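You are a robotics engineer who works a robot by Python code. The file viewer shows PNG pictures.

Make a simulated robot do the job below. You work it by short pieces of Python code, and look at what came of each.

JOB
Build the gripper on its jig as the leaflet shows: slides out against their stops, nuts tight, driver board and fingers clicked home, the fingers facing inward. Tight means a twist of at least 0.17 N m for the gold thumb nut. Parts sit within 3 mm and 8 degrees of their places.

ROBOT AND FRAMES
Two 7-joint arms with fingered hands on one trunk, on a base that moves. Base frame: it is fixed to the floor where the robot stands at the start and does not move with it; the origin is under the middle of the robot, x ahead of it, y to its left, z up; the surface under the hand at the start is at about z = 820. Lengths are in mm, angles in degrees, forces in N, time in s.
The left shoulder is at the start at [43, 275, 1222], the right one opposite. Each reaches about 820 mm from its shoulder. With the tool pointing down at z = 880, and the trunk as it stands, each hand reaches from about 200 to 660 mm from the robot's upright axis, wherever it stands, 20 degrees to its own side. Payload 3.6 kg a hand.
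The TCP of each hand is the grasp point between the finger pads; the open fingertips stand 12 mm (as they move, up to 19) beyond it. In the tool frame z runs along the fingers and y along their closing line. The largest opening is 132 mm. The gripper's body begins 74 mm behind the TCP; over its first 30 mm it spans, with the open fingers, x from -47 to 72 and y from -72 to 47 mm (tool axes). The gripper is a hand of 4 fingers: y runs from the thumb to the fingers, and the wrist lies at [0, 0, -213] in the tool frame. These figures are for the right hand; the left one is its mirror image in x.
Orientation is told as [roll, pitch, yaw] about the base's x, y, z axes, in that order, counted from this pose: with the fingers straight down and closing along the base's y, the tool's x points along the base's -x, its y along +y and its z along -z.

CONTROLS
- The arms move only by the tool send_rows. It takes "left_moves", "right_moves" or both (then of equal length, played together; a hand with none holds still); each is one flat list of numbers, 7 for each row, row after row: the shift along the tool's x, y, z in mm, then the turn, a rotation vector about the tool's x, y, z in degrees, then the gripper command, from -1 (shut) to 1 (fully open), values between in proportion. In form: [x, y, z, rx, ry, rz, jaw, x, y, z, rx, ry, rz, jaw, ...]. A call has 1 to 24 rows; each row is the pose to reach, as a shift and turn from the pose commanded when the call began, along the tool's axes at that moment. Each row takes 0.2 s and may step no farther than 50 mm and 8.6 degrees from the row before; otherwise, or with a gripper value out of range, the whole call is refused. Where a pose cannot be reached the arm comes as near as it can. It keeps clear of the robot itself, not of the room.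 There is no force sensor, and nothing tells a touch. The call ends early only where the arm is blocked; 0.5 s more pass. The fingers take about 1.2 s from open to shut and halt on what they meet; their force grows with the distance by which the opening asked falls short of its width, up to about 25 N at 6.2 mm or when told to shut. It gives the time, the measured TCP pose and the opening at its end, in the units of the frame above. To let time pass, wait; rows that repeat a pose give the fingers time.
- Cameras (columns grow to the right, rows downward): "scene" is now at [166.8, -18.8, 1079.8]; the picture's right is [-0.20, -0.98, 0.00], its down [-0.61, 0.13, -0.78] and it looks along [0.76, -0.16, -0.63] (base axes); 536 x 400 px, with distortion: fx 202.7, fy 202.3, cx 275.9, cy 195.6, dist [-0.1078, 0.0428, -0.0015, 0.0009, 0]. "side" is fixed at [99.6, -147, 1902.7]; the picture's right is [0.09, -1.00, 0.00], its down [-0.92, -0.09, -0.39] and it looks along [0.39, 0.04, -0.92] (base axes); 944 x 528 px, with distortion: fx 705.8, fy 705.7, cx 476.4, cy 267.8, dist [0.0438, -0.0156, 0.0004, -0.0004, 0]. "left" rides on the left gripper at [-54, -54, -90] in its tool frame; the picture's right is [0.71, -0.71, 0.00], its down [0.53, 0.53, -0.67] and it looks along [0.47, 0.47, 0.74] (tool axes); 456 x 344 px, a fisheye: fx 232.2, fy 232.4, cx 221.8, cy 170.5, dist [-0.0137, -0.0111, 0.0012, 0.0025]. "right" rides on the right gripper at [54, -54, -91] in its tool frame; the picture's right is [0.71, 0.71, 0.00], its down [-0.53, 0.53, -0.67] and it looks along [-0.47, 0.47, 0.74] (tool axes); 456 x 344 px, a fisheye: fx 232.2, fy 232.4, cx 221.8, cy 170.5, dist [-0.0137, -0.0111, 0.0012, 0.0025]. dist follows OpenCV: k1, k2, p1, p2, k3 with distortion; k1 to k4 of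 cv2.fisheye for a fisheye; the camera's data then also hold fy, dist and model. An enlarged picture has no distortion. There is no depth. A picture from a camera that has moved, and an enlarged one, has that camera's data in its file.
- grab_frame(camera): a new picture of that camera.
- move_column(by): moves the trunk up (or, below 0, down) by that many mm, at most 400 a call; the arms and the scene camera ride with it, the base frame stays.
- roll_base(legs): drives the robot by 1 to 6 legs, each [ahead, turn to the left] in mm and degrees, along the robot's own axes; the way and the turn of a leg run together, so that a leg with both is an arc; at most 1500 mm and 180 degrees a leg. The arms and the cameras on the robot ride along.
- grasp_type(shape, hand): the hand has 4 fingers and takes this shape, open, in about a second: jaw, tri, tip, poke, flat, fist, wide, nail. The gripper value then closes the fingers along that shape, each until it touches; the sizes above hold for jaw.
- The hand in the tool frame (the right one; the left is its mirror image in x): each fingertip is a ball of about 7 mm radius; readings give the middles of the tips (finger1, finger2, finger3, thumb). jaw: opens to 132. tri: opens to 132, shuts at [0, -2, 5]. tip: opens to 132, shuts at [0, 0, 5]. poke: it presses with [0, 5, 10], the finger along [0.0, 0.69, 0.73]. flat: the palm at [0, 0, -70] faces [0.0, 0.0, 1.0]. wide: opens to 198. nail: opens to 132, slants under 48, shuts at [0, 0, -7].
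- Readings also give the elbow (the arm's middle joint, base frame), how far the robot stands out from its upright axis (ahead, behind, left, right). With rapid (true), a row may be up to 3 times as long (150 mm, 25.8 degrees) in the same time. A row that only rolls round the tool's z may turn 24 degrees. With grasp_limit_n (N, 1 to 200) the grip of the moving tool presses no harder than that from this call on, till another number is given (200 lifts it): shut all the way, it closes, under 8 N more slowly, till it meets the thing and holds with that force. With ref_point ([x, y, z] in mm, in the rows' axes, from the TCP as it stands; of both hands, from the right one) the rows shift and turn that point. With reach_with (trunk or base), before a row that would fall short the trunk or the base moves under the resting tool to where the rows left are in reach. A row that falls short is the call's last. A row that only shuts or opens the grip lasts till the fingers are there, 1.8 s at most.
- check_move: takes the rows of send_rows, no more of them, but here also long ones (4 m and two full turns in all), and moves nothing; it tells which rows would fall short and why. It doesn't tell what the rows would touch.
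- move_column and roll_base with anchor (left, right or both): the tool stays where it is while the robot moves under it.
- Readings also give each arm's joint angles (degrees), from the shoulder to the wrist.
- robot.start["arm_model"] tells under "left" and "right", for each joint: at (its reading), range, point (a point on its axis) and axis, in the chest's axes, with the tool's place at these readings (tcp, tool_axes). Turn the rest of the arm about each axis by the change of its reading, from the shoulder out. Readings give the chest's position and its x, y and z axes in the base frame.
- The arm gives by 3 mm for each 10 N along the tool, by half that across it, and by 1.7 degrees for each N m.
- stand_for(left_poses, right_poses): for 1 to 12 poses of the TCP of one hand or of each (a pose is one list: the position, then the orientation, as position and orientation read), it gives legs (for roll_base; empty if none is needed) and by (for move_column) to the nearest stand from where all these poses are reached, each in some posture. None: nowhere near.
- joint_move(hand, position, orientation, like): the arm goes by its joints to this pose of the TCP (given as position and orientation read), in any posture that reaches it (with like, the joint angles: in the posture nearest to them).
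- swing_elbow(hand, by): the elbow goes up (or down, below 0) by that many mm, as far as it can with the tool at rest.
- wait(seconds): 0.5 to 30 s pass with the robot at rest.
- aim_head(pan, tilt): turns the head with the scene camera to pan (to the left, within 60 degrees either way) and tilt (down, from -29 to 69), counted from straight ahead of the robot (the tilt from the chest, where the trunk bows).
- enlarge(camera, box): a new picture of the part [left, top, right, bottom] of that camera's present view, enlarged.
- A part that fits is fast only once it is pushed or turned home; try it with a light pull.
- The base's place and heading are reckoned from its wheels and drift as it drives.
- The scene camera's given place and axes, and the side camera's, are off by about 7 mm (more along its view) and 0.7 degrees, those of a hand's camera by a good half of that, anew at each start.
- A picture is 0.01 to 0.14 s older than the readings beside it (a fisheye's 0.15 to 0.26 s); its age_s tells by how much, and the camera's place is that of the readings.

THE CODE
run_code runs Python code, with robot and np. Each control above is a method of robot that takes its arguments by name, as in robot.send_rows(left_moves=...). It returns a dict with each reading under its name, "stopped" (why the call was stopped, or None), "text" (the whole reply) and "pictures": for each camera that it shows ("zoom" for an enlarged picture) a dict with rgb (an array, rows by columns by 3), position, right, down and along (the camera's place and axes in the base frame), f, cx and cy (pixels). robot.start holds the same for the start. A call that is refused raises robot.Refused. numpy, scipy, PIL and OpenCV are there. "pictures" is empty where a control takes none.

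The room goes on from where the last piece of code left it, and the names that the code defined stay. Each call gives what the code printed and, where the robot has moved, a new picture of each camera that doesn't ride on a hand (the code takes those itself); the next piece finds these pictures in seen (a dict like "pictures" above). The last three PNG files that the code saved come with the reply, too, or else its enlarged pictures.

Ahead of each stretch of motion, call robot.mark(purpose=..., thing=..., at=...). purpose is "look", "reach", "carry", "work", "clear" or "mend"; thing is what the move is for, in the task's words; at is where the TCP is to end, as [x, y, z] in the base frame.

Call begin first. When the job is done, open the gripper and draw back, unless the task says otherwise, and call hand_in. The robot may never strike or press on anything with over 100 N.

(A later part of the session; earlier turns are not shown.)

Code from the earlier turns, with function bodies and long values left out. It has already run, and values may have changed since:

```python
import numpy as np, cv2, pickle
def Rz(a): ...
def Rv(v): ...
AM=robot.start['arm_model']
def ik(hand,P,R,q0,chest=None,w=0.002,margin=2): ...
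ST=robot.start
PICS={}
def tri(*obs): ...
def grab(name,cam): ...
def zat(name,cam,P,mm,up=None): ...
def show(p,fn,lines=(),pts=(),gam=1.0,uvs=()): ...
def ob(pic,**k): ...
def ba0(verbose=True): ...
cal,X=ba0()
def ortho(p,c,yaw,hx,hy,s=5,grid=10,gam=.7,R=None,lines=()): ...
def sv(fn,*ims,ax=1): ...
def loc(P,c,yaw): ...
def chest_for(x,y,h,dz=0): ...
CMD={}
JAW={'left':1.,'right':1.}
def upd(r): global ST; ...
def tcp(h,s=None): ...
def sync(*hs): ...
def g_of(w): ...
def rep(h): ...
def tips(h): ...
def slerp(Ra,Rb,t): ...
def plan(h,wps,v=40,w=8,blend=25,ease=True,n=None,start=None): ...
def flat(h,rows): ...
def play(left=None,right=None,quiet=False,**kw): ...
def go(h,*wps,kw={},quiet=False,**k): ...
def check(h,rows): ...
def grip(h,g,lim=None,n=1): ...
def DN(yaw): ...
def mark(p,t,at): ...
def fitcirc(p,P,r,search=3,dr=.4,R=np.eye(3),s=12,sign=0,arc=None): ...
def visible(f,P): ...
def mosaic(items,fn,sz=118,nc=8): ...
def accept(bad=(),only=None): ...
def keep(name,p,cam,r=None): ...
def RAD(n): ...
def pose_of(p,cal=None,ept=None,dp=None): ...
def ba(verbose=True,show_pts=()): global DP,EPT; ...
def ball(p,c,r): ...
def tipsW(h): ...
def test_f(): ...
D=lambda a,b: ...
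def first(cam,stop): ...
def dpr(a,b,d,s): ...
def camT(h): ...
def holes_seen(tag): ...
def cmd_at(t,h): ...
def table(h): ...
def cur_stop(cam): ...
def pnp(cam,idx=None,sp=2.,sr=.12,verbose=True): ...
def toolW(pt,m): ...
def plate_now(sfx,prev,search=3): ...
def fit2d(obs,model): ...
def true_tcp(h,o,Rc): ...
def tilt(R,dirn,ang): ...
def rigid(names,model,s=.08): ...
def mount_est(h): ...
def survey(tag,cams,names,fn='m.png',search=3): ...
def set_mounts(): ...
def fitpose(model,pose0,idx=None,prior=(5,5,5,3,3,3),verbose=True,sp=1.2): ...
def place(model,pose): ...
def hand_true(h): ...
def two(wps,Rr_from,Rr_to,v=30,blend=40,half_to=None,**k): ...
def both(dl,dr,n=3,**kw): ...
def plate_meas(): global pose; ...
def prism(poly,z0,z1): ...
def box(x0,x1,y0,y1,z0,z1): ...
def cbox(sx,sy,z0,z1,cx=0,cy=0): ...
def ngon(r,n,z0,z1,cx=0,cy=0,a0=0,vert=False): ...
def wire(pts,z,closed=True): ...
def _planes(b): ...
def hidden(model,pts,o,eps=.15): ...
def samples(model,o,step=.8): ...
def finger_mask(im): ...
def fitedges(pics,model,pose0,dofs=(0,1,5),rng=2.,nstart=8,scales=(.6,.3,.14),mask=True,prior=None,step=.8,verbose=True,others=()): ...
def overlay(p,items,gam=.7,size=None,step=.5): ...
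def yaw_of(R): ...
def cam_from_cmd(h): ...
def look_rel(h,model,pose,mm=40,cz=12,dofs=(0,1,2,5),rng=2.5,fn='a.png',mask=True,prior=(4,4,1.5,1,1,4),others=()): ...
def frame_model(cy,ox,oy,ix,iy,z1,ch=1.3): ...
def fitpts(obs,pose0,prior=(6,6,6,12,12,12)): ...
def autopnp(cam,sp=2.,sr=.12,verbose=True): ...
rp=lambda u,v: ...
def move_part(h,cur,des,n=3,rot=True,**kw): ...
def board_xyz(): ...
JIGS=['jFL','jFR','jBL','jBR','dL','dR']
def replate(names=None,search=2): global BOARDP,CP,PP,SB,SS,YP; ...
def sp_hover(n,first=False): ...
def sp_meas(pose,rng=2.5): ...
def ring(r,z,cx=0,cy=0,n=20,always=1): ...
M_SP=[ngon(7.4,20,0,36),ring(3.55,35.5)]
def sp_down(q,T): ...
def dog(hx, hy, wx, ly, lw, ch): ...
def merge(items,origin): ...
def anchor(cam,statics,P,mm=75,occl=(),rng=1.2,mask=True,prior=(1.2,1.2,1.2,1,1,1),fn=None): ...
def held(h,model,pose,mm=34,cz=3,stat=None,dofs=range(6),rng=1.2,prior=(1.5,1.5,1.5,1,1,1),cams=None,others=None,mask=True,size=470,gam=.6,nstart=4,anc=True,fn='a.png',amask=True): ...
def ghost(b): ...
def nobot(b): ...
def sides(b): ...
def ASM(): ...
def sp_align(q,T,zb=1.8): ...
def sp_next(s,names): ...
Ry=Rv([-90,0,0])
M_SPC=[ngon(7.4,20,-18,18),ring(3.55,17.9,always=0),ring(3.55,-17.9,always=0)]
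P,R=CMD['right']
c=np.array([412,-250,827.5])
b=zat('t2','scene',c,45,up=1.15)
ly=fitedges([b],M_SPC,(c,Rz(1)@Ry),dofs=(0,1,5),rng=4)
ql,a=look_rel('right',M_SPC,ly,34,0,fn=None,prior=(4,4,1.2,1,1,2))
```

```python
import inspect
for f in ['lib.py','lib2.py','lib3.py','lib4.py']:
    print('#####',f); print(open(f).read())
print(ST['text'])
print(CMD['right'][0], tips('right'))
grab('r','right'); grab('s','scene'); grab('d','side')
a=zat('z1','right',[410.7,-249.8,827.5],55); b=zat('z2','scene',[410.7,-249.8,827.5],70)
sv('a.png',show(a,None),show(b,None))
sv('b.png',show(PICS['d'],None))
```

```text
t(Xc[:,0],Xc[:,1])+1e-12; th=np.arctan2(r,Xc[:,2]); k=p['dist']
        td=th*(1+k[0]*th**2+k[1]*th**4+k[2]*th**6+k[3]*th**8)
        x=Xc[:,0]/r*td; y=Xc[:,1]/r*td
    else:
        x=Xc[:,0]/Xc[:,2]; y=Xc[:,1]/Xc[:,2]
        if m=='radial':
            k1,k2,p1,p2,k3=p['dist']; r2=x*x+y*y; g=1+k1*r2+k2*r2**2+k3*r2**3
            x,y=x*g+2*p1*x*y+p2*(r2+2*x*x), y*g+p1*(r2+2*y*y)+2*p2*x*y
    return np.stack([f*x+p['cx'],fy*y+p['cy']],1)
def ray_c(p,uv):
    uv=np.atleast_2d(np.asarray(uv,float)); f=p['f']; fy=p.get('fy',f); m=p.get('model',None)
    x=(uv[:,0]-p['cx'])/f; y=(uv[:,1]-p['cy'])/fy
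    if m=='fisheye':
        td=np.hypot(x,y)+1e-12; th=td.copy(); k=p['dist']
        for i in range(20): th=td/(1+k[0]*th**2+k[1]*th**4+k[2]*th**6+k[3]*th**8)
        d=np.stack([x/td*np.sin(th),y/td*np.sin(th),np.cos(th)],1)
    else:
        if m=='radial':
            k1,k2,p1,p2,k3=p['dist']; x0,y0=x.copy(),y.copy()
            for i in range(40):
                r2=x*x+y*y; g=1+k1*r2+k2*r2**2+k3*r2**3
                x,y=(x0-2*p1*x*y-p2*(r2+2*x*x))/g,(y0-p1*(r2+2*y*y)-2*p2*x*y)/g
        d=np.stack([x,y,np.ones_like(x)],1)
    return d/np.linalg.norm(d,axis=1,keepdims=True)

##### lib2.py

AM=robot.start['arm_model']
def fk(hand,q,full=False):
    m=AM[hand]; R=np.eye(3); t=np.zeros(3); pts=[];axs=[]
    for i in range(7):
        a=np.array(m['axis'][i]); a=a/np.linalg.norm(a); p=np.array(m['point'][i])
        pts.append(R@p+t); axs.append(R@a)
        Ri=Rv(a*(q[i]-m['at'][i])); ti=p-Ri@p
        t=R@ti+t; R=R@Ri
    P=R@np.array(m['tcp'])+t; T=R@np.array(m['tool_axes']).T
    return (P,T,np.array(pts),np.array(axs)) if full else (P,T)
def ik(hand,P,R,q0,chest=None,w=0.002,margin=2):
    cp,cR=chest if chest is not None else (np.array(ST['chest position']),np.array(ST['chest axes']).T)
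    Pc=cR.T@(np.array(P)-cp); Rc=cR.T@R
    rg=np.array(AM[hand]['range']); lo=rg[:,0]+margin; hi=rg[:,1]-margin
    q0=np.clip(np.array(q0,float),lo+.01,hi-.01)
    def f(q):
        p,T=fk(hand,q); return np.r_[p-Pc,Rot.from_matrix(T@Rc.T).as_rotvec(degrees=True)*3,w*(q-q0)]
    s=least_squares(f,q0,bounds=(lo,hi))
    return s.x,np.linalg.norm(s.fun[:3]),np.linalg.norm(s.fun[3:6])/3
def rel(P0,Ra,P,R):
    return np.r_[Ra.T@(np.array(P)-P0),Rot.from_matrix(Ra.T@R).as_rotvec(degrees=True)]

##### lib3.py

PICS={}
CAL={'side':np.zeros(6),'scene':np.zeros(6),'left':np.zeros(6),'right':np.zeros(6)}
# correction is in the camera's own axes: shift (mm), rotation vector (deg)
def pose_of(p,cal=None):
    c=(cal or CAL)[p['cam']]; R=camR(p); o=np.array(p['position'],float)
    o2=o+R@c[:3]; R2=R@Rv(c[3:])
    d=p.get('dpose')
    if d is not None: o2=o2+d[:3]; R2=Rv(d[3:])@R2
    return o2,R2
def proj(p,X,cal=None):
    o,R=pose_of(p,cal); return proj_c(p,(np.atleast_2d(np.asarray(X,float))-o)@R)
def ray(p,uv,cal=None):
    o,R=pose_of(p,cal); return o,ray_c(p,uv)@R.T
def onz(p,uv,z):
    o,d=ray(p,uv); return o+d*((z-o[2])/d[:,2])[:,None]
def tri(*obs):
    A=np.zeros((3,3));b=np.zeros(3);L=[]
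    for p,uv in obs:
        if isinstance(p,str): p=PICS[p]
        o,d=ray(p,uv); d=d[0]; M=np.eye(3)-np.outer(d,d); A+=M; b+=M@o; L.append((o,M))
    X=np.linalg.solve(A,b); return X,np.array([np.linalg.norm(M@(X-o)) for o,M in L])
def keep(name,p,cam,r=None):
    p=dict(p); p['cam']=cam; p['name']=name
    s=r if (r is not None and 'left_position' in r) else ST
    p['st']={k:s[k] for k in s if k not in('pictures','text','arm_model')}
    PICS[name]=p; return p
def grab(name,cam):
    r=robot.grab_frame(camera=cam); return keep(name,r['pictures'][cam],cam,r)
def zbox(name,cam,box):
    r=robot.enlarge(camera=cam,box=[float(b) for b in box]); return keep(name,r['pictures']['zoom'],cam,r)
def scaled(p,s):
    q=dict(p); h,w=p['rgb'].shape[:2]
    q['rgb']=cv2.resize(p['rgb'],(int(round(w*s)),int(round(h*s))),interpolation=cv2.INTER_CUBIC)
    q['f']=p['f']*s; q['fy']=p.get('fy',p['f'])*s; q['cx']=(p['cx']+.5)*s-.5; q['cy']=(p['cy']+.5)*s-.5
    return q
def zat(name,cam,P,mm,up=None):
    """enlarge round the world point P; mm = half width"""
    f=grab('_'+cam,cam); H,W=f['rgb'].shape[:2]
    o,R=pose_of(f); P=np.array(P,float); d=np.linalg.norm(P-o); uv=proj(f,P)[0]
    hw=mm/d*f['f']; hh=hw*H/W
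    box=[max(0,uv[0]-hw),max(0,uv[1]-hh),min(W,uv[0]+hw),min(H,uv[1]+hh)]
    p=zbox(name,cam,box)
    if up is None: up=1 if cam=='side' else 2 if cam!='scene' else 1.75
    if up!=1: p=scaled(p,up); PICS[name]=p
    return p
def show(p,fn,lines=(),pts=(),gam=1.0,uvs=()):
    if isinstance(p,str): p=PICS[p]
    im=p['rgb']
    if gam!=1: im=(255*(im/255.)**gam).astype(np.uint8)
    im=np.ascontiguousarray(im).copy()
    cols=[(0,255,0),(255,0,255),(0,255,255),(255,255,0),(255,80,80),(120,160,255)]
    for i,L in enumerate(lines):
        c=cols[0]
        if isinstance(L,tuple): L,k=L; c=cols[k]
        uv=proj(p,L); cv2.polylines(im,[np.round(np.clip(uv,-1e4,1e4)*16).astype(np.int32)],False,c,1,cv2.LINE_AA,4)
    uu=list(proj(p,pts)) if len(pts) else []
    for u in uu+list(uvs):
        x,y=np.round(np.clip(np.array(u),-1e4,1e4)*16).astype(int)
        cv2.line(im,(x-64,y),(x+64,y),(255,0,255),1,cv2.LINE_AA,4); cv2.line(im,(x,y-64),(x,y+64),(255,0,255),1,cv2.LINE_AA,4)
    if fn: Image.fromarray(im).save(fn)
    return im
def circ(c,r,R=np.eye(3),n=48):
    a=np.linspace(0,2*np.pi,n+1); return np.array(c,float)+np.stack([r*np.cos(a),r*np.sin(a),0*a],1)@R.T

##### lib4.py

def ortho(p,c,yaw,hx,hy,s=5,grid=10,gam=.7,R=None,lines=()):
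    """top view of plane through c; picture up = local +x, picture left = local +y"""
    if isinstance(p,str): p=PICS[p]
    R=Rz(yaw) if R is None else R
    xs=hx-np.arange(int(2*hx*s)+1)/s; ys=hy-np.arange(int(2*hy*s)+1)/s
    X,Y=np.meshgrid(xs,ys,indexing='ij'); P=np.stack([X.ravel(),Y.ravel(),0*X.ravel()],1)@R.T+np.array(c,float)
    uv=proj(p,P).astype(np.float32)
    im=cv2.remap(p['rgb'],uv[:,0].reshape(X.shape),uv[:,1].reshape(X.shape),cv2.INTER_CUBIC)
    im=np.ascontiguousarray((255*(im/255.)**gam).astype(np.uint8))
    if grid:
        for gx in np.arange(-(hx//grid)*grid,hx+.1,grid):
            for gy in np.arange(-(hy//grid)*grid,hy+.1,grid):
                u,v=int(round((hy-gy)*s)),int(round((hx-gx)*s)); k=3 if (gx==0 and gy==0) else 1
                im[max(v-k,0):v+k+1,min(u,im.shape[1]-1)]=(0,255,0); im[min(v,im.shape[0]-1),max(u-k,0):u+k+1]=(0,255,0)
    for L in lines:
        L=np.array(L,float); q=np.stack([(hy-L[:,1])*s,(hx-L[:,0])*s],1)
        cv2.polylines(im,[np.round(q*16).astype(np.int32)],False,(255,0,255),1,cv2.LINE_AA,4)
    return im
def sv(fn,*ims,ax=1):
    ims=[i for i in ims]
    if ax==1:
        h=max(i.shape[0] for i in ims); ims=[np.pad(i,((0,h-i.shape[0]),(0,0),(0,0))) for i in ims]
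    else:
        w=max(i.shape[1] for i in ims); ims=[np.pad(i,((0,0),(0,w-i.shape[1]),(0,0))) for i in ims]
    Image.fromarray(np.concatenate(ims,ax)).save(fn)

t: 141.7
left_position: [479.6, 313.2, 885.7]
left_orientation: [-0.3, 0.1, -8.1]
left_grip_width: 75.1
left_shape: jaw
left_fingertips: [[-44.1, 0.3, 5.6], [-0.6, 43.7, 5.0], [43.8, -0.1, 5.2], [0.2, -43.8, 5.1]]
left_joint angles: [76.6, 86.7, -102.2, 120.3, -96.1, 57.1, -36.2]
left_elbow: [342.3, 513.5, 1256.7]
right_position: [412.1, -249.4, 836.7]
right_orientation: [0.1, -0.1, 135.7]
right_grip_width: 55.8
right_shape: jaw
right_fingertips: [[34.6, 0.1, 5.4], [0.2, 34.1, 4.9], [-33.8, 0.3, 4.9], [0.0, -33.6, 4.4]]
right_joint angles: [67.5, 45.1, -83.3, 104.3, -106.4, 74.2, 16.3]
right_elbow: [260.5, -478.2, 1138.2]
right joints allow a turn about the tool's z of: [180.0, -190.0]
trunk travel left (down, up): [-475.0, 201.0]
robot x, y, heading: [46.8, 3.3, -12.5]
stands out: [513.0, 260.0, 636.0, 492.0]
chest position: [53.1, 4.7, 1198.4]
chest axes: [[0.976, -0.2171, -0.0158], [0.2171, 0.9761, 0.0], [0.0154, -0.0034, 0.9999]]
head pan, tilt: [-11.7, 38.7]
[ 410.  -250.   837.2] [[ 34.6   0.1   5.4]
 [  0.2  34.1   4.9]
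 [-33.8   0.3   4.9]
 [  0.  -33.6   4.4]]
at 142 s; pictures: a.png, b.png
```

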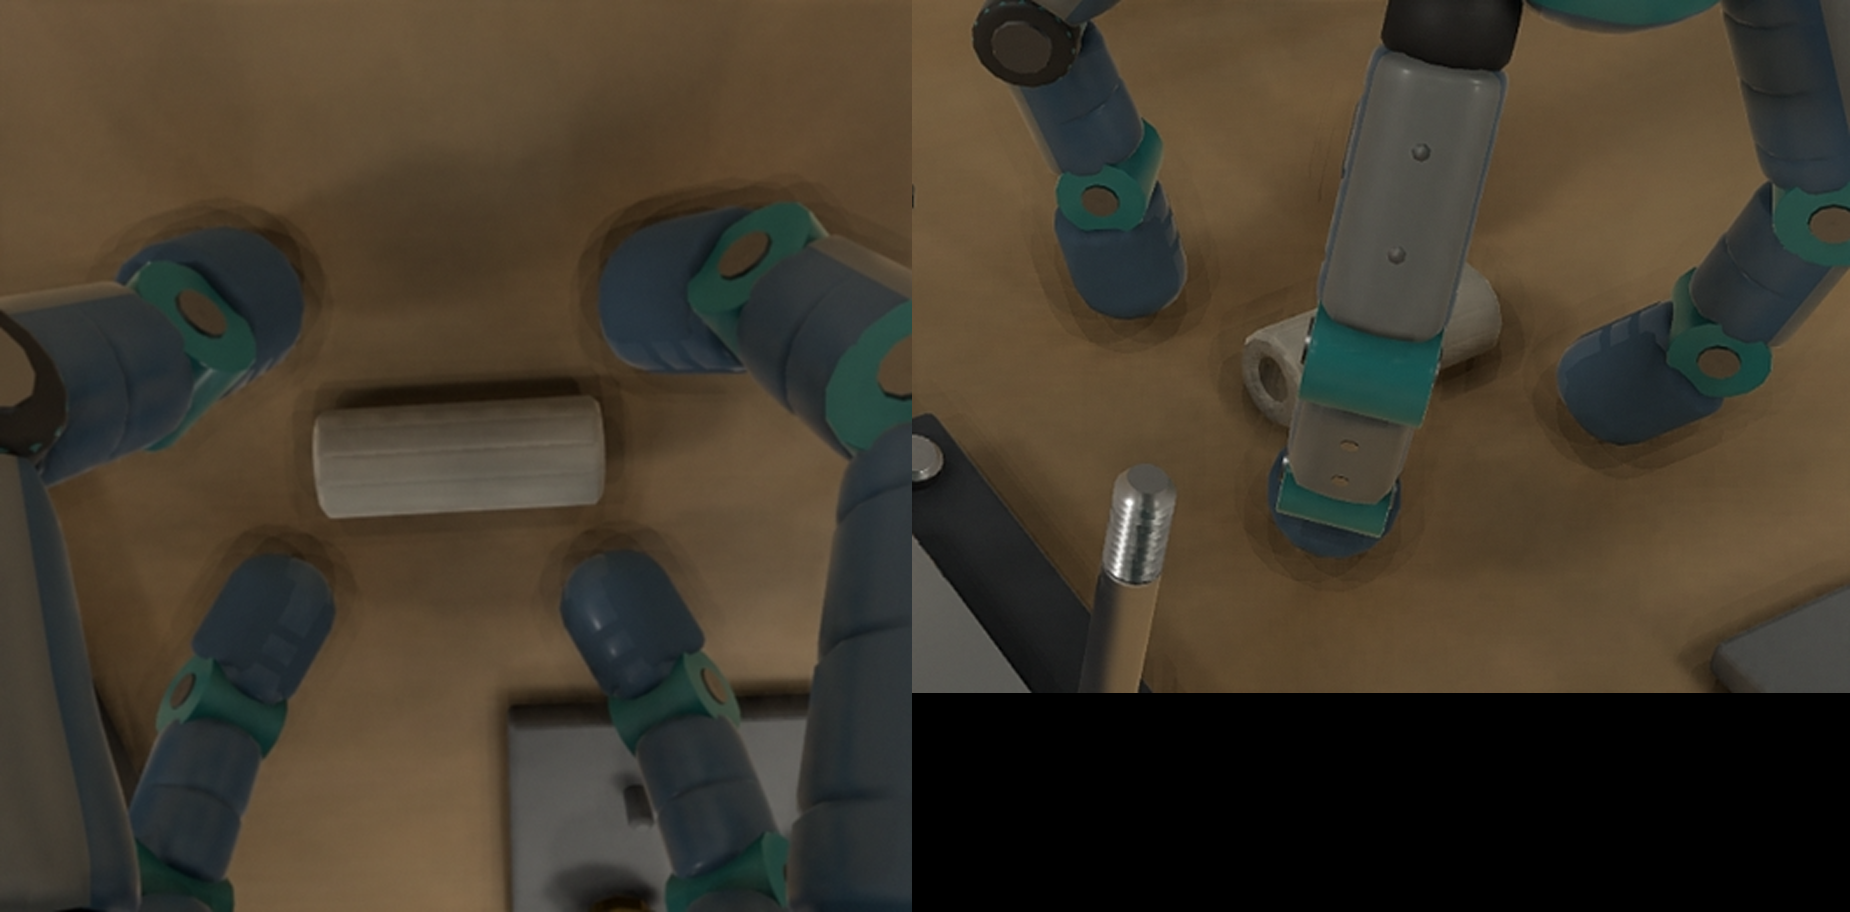

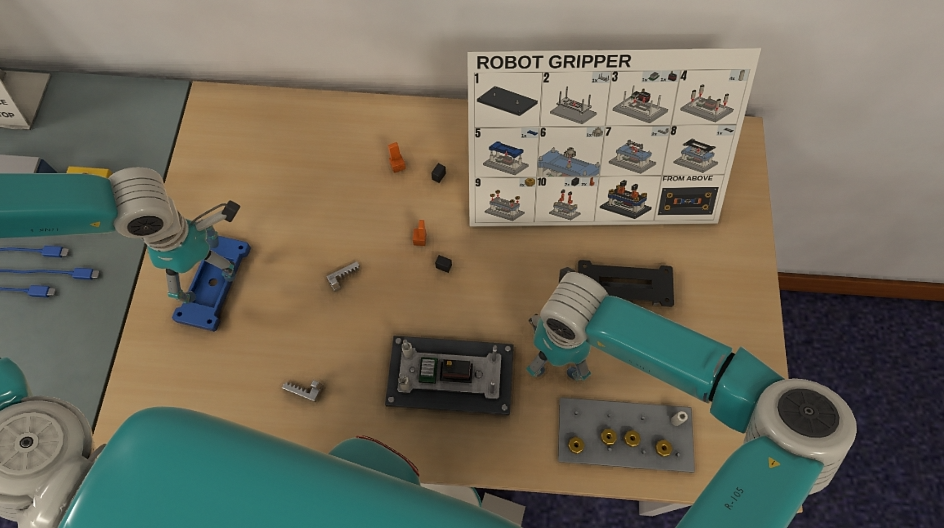

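```python
Rg=DN(138.5)
for rod in ('rBRj','rFRj'):
  for yw in (10,0,-10,-20,-30,-40):
    R=Rz(yw)@Rv([90,0,0])@DN(136); P=X[rod]+[0,0,10]
    q,e1,e2=ik('right',P,R,ST['right_joint angles']); print(rod,yw,q.round(0),round(e1,1),round(e2,1))
print(AM['right']['range'])
mark('mend','spacer',[410.2,-250.5,831.5])
go('right',([410.0,-250.5,831.6],Rg,g_of(38)),n=3)
play(right=[(*CMD['right'],g_of(13))]*2,grasp_limit_n=200); print(tips('right'))
a=zat('z1','right',[410.7,-249.8,827.5],45); b=zat('z2','scene',[410.7,-249.8,827.5],55)
sv('a.png',show(a,None,gam=.7)[::2,::2],show(b,None,gam=.7)[::2,::2])
```

```text
rBRj 10 [ 27.  28. -33.  77. -52.  84. -50.] 0.0 0.0
rBRj 0 [ 20.  29. -29.  86. -55.  74. -47.] 0.0 0.0
rBRj -10 [ 13.  29. -26.  94. -60.  64. -44.] 0.0 0.0
rBRj -20 [  6.  28. -24. 102. -65.  54. -41.] 0.0 0.0
rBRj -30 [  44.   57.  -89.  110. -128.  -31.   42.] 0.0 0.0
rBRj -40 [  27.   55.  -72.  115. -117.  -20.   25.] 0.0 0.0
rFRj 10 [ 19.  32. -33.  89. -52.  80. -48.] 0.0 0.0
rFRj 0 [ 12.  33. -29.  97. -56.  71. -46.] 0.0 0.0
rFRj -10 [  5.  32. -25. 104. -60.  62. -44.] 0.0 0.0
rFRj -20 [ -2.  31. -23. 110. -66.  54. -42.] 0.0 0.0
rFRj -30 [ -8.  29. -23. 116. -72.  44. -40.] 0.0 0.0
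rFRj -40 [  20.   58.  -71.  122. -117.  -21.   19.] 0.0 0.0
[[-66.0, 170.0], [-23.0, 147.0], [-147.0, 147.0], [2.0, 144.0], [-164.0, 164.0], [-115.0, 115.0], [-172.0, 172.0]]
right t=142.7 P [ 411.8 -250.5  832.2] o [  0.1   0.1 138.5] meas-cmd [1.8 0.  0.6] [-0.14 -0.01 -0.  ] w 38.2 q [  67   45  -84  104 -107   73   14]
right t=143.4 P [ 411.9 -250.3  830.7] o [  0.1   0.2 138.4] meas-cmd [ 1.9  0.2 -0.9] [-0.21 -0.08 -0.1 ] w 32.7 q [  67   45  -84  104 -107   73   14]
[[ 16.7  -0.1   2.2]
 [ -0.5  15.3   2.2]
 [-14.4   0.5   1.4]
 [  0.1 -15.4   2.3]]
at 143 s; pictures: scene, side, a.png
```

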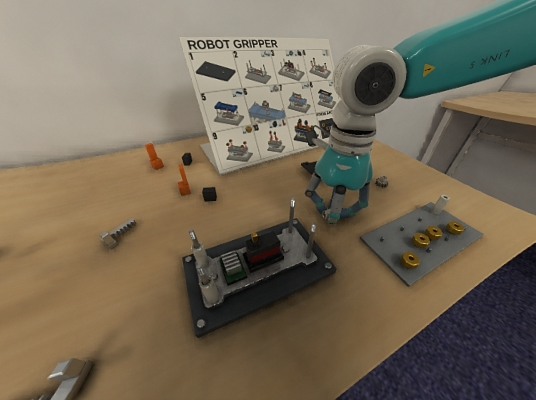

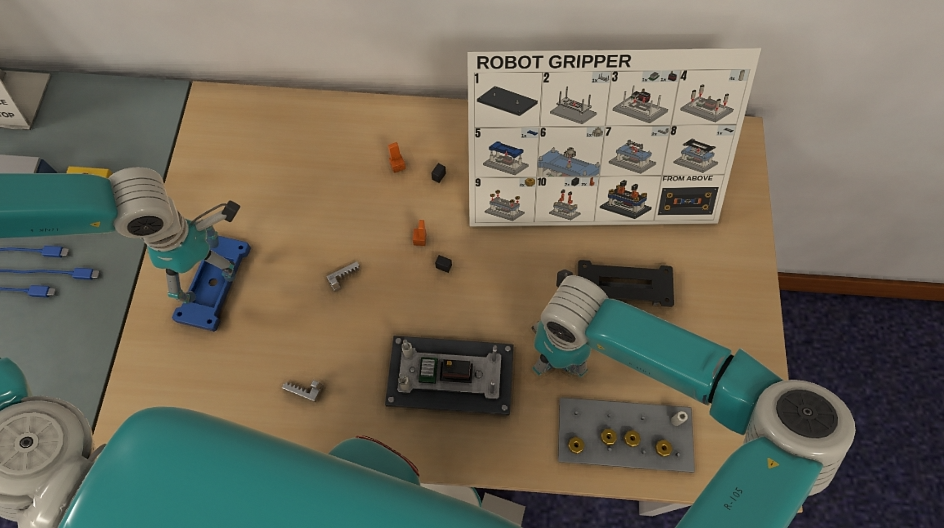

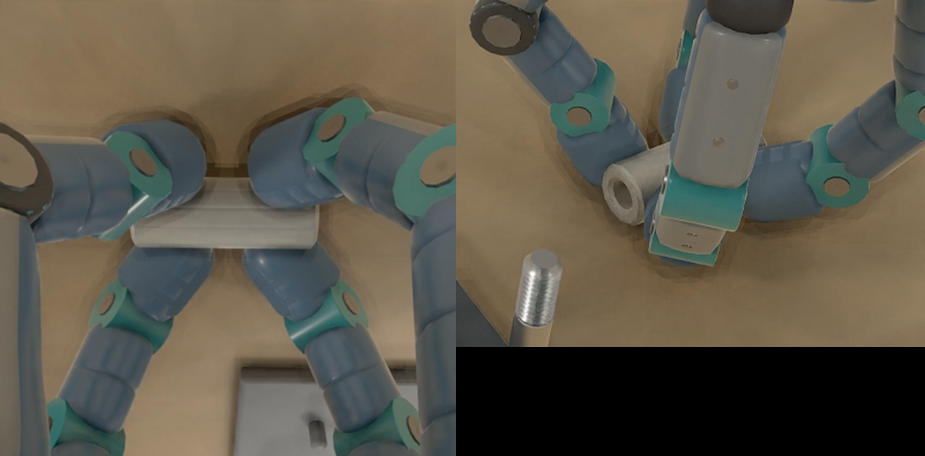

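```python
P,R=CMD['right']; mark('mend','spacer',P+[0,0,40])
play(right=[(P+[0,0,z],R,JAW['right']) for z in (3,8,16,28,40)]); print(tips('right'))
Pt=tcp('right')[0]
a=zat('z1','right',Pt-[0,0,3],45); b=zat('z2','scene',Pt-[0,0,3],55)
sv('a.png',show(a,None,gam=.7),show(b,None,gam=.7))
```

```text
right t=144.8 P [ 411.1 -249.   872.1] o [  0.1   0.2 138.4] meas-cmd [1.1 1.5 0.5] [-0.21 -0.08 -0.1 ] w 32.8 q [  70   47  -82  108 -103   77   15]
[[ 16.7  -0.1   2.2]
 [  0.5  14.1   0.5]
 [-14.4   0.5   1.4]
 [  0.1 -15.4   2.3]]
at 145 s; pictures: scene, side, a.png
```

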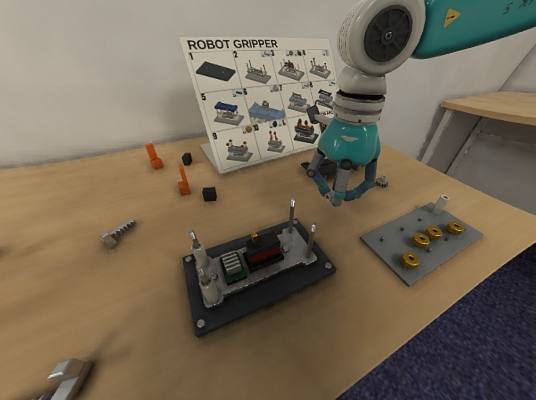

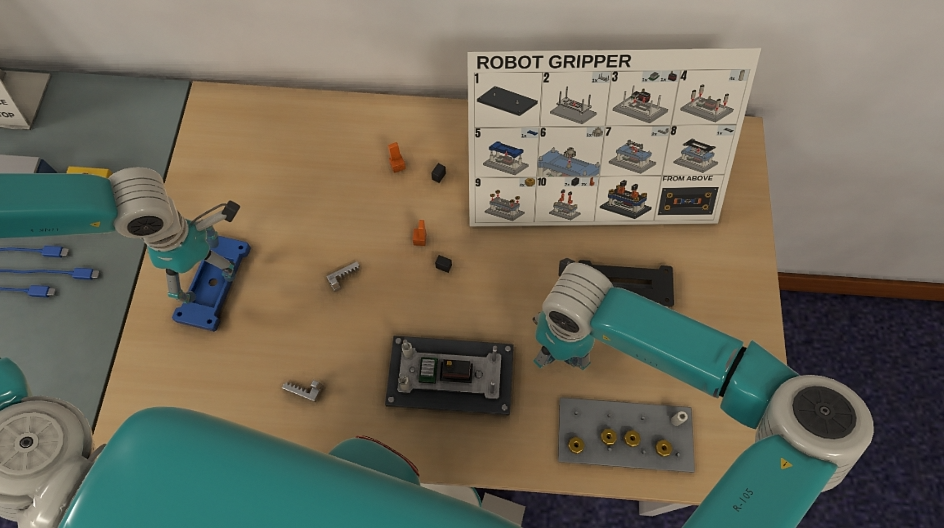

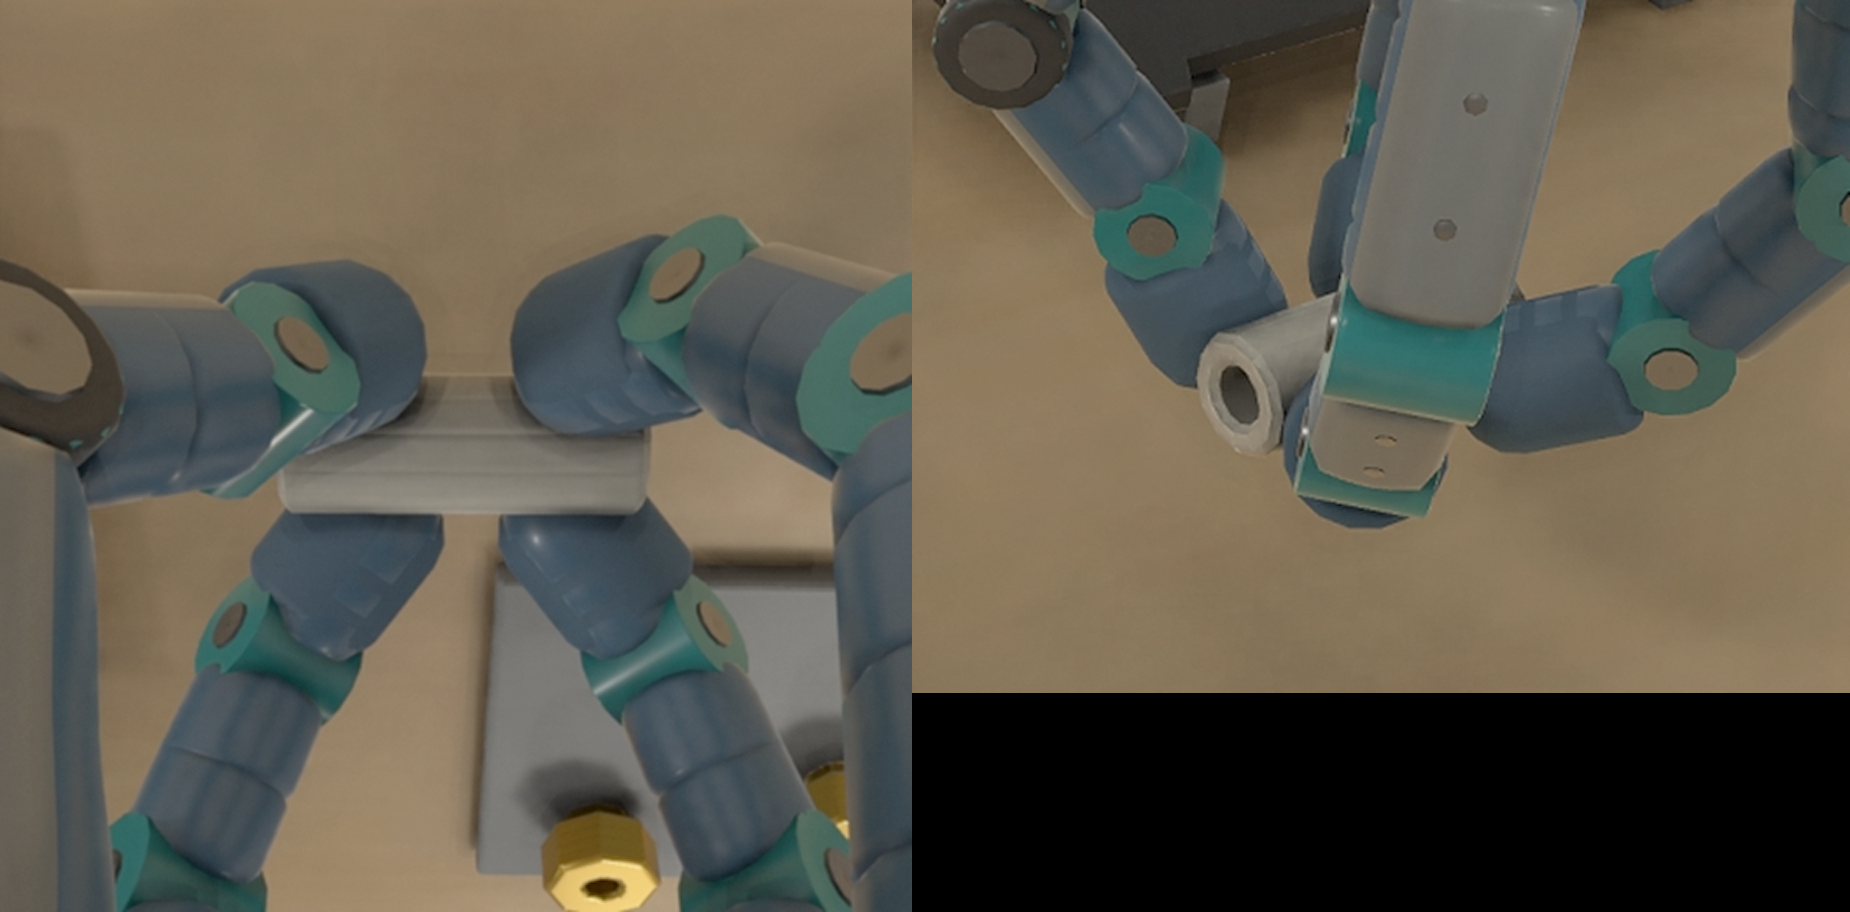

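```python
Rh=Rz(-6)@Rv([90,0,0])@DN(135); T=X['rBRj']
Ph=T+[0,0,29]-4*Rh[:,2]
rows=plan('right',[([405,-215,938],slerp(CMD['right'][1],Rh,.65)),(Ph,Rh)],v=35,w=7,blend=35)
q=np.array(ST['right_joint angles'])
for P,R,g in rows[::2]:
    q,e1,e2=ik('right',P,R,q); print(P.round(0),q.round(0),round(e1,1))
mark('carry','spacer',Ph)
play(right=rows); print(tips('right'))
C=Ph+4*Rh[:,2]
a=zat('z1','right',C-[0,0,8],50); b=zat('z2','scene',C-[0,0,8],60)
sv('a.png',show(a,None,gam=.7),show(b,None,gam=.7))
```

```text
[ 410. -248.  876.] [  69.   49.  -80.  108. -102.   74.   12.] 0.0
[ 409. -240.  891.] [ 64.  55. -74. 109. -94.  66.   5.] 0.0
[ 407. -232.  906.] [ 58.  58. -68. 109. -84.  59.  -5.] 0.0
[ 406. -224.  920.] [ 50.  60. -61. 107. -72.  55. -16.] 0.0
[ 404. -212.  931.] [ 42.  58. -54. 104. -62.  53. -27.] 0.0
[ 400. -195.  937.] [ 34.  53. -48. 101. -53.  54. -37.] 0.0
[ 395. -171.  936.] [ 26.  46. -43.  97. -45.  55. -46.] 0.0
[ 391. -157.  935.] [ 23.  41. -41.  95. -42.  57. -51.] 0.0
right t=148.3 P [ 393.5 -155.4  935.2] o [-90.3 -45.  174. ] meas-cmd [2.19 1.25 0.25] [ 0.21 -0.02 -0.21] w 32.7 q [ 24  42 -43  95 -39  55 -53]
[[ 14.5  -0.4   1.2]
 [  0.5  14.1   0.5]
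 [-14.4   0.5   1.4]
 [  0.1 -15.4   2.3]]
at 148 s; pictures: scene, side, a.png
```

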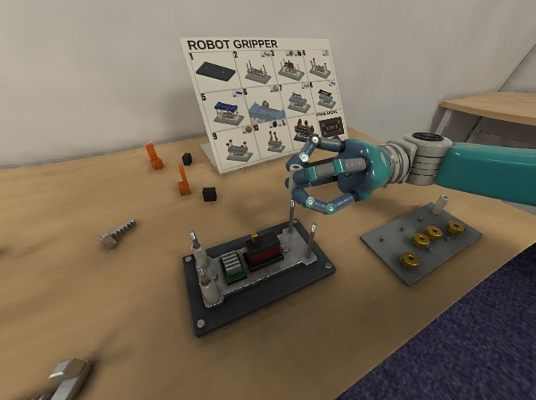

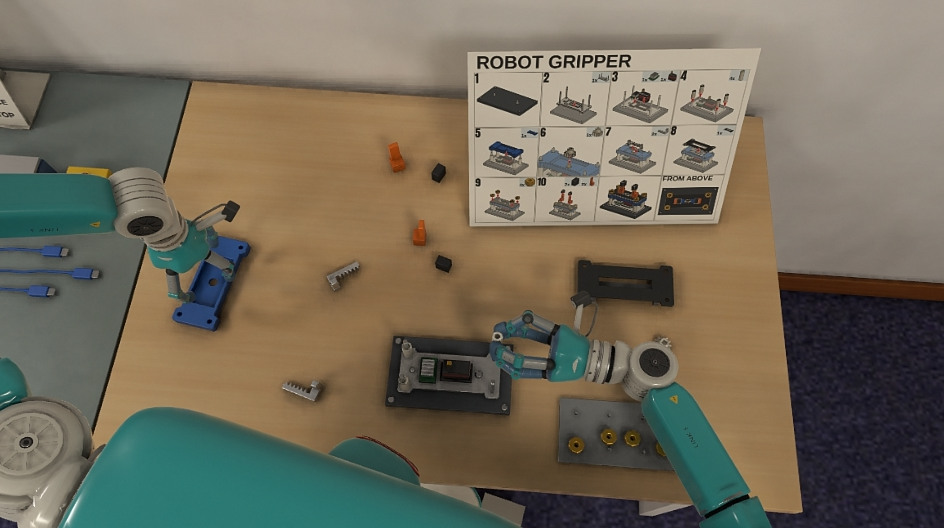

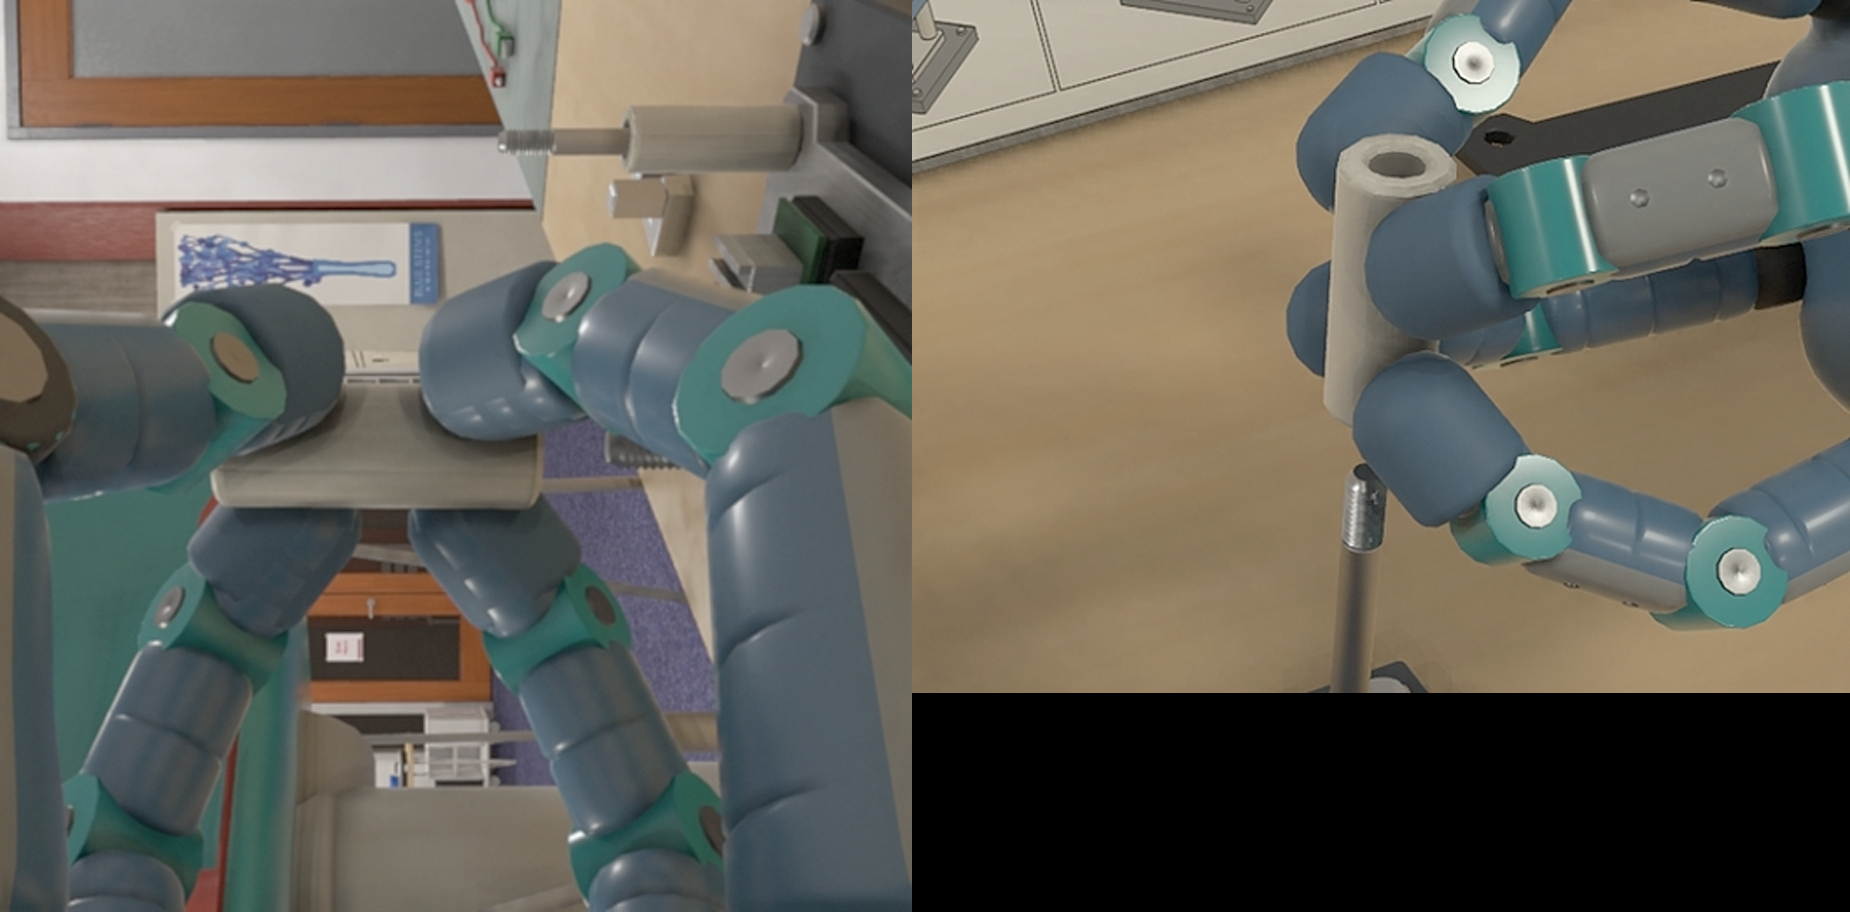

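```python
survey('s',['scene'],JIGS,search=1.5,fn=None); autopnp('scene')
M_ROD=[ngon(3.0,16,-30,-1)]
ph=zat('zh','right',T+[0,0,18],34); ps=zat('zs','scene',T+[0,0,18],48); pd=zat('zd','side',T+[0,0,25],55)
pose=(np.array([T[0]+1.5,T[1]+1,T[2]+10]),np.eye(3))
q=fitedges([ps,pd,ph],M_SP,pose,dofs=(0,1,2,3,4),rng=2,prior=(4,4,4,2,2,2))
ims=[overlay(p,[(M_SP,q),(M_ROD,(T,np.eye(3)))],size=620) for p in (ph,ps,pd)]
ims=[i[:,(i.shape[1]-620)//2:(i.shape[1]+620)//2] for i in ims]
sv('a.png',*ims); print(q[0]-T, M_SP)
```

```text
pnp scene dp [-0.06 -0.    0.07  0.02  0.   -0.01] +- [0.21 0.23 0.22] used {'jFL': 0.2, 'jFR': 1.2, 'jBL': 0.5, 'jBR': 1.2, 'dL': 0.8, 'dR': 1.6}
edgefit [ 395.83 -154.27  917.09] rpy [ 0.34 -3.38 -0.01] moved [ 2.6  -2.6   1.14  0.34 -3.38  0.  ] [np.float64(2.8), np.float64(4.53), np.float64(2.36)] [76, 123, 88]
[ 4.1  -1.6  11.14] [{'poly': array([[ 7.4 ,  0.  ],
       [ 7.04,  2.29],
       [ 5.99,  4.35],
       [ 4.35,  5.99],
       [ 2.29,  7.04],
       [ 0.  ,  7.4 ],
       [-2.29,  7.04],
       [-4.35,  5.99],
       [-5.99,  4.35],
       [-7.04,  2.29],
       [-7.4 ,  0.  ],
       [-7.04, -2.29],
       [-5.99, -4.35],
       [-4.35, -5.99],
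       [-2.29, -7.04],
       [-0.  , -7.4 ],
       [ 2.29, -7.04],
       [ 4.35, -5.99],
       [ 5.99, -4.35],
       [ 7.04, -2.29]]), 'z': (0, 36), 'smooth': True, 'eq': array([[ -0.99,  -0.16,  -0.  ,  -7.31],
       [ -0.99,   0.16,   0.  ,  -7.31],
       [ -0.89,  -0.45,   0.  ,  -7.31],
       [ -0.89,   0.45,   0.  ,  -7.31],
       [ -0.71,  -0.71,   0.  ,  -7.31],
       [ -0.71,   0.71,  -0.  ,  -7.31],
       [ -0.45,  -0.89,   0.  ,  -7.31],
       [ -0.45,   0.89,   0.  ,  -7.31],
       [ -0.16,  -0.99,   0.  ,  -7.31],
       [ -0.16,   0.99,  -0.  ,  -7.31],
       [  0.  ,   0.  ,  -1.  ,   0.  ],
       [  0.  ,  -0.  ,   1.  , -36.  ],
       [  0.16,  -0.99,  -0.  ,  -7.31],
       [  0.16,   0.99,   0.  ,  -7.31],
       [  0.45,  -0.89,  -0.  ,  -7.31],
       [  0.45,   0.89,   0.  ,  -7.31],
       [  0.71,  -0.71,  -0.  ,  -7.31],
       [  0.71,   0.71,  -0.  ,  -7.31],
       [  0.89,  -0.45,   0.  ,  -7.31],
       [  0.89,   0.45,   0.  ,  -7.31],
       [  0.99,  -0.16,   0.  ,  -7.31],
       [  0.99,   0.16,  -0.  ,  -7.31]])}, {'wire': array([[ 3.55,  0.  , 35.5 ],
       [ 3.38,  1.1 , 35.5 ],
       [ 2.87,  2.09, 35.5 ],
       [ 2.09,  2.87, 35.5 ],
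       [ 1.1 ,  3.38, 35.5 ],
       [ 0.  ,  3.55, 35.5 ],
       [-1.1 ,  3.38, 35.5 ],
       [-2.09,  2.87, 35.5 ],
       [-2.87,  2.09, 35.5 ],
       [-3.38,  1.1 , 35.5 ],
       [-3.55,  0.  , 35.5 ],
       [-3.38, -1.1 , 35.5 ],
       [-2.87, -2.09, 35.5 ],
       [-2.09, -2.87, 35.5 ],
       [-1.1 , -3.38, 35.5 ],
       [-0.  , -3.55, 35.5 ],
       [ 1.1 , -3.38, 35.5 ],
       [ 2.09, -2.87, 35.5 ],
       [ 2.87, -2.09, 35.5 ],
       [ 3.38, -1.1 , 35.5 ],
       [ 3.55,  0.  , 35.5 ]]), 'always': 1}]
at 148 s; pictures: a.png
```

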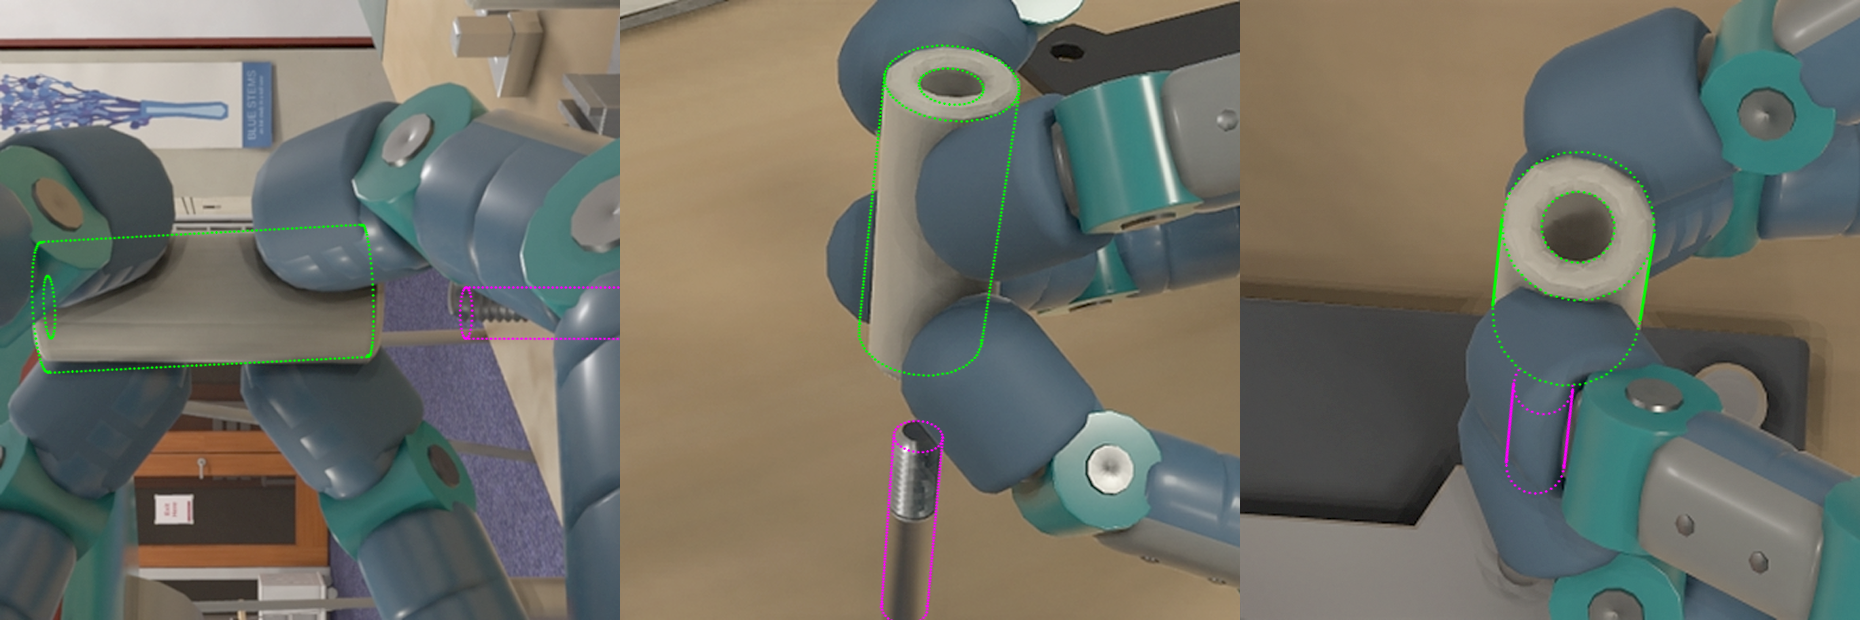

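```python
M_SP2=[ngon(7.0,20,0,36.8),dict(M_SP[1],wire=M_SP[1]['wire']+[0,0,.8])]
def sp_top(guess):
    ph=zat('zh','right',T+[0,0,14],34); ps=zat('zs','scene',guess+[0,0,10],48); pd=zat('zd','side',guess+[0,0,18],55)
    q=fitedges([ps,pd],M_SP2,(guess,np.eye(3)),dofs=(0,1,2),rng=1.5,prior=(4,4,4,2,2,2))
    ims=[overlay(p,[(M_SP2,q),(M_ROD,(T,np.eye(3)))],size=560) for p in (ph,ps,pd)]
    sv('a.png',*[i[:,(i.shape[1]-560)//2:(i.shape[1]+560)//2] for i in ims]); print('offset',q[0]-T); return q
q=sp_top(T+[2,-1.5,10])
mark('carry','spacer',CMD['right'][0]+T-q[0]+[0,0,2.5])
move_part('right',q,(T+[0,0,2.5],np.eye(3)),n=3,rot=False)
q=sp_top(T+[0,0,2.5])
```

```text
edgefit [ 393.68 -154.03  916.83] rpy [0. 0. 0.] moved [-0.05  0.14  0.88  0.    0.    0.  ] [np.float64(4.03), np.float64(2.81)] [107, 119]
offset [ 1.95 -1.36 10.88]
right t=149.4 P [ 391.5 -154.4  925.3] o [-90.2 -44.9 173.9] meas-cmd [ 2.14  0.89 -1.27] [ 0.13 -0.11 -0.24] w 32.7 q [ 24  42 -44  94 -39  55 -54]
edgefit [ 391.52 -151.77  906.91] rpy [0. 0. 0.] moved [-0.21  0.9  -1.54  0.    0.    0.  ] [np.float64(4.06), np.float64(3.16)] [99, 112]
offset [-0.21  0.9   0.96]
at 149 s; pictures: scene, side, a.png
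```

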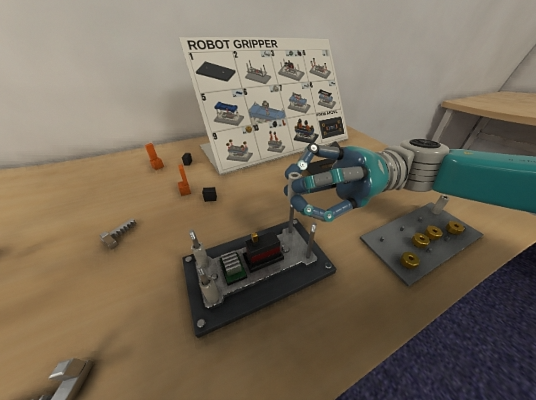

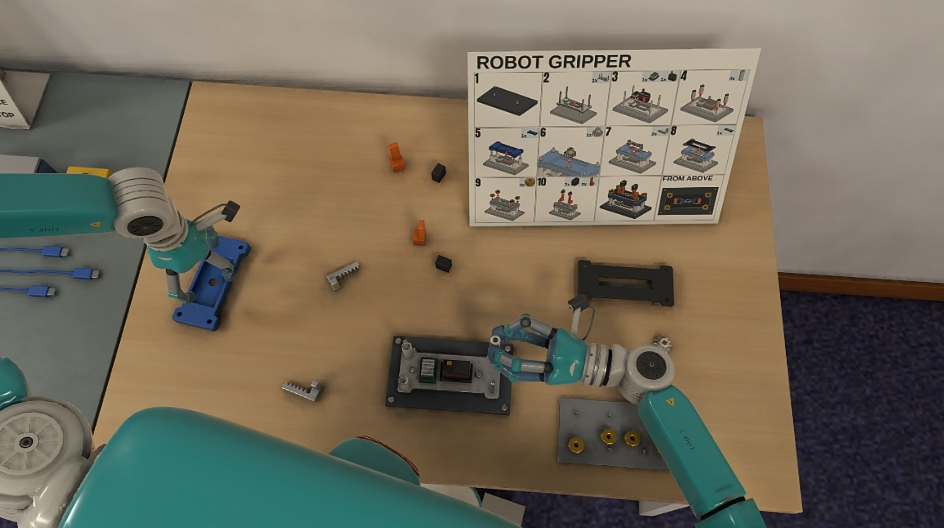

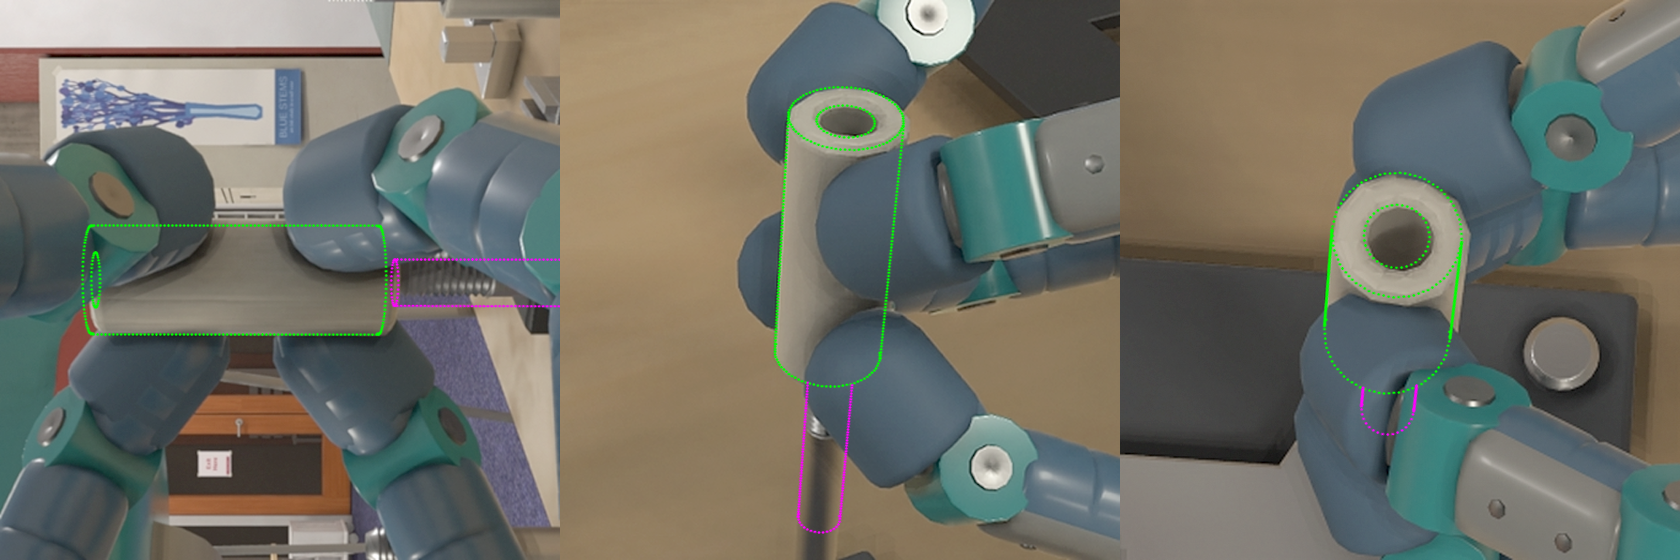

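```python
print(ST['right_elbow'])
P,R=CMD['right']; mark('carry','spacer',P-[0,0,22])
play(right=[(P+[0.1,-.5,-z],R,JAW['right']) for z in (2,5,9,15,20,22)]); print(tips('right'))
q=sp_top(T+[0,0,-21])
```

```text
[108.6, -483.6, 983.5]
right t=151.1 P [ 390.8 -156.   903.8] o [-90.2 -44.9 173.9] meas-cmd [ 1.34 -0.21 -0.77] [ 0.13 -0.11 -0.24] w 32.6 q [ 23  40 -44  90 -39  57 -57]
[[ 14.5  -0.4   1.2]
 [  0.5  14.1   0.5]
 [-14.4   0.5   1.4]
 [  0.1 -15.4   2.3]]
edgefit [ 391.29 -152.63  885.42] rpy [0. 0. 0.] moved [-0.44  0.04  0.47  0.    0.    0.  ] [np.float64(3.11), np.float64(3.57)] [71, 123]
offset [ -0.44   0.04 -20.53]
at 151 s; pictures: scene, side, a.png
```

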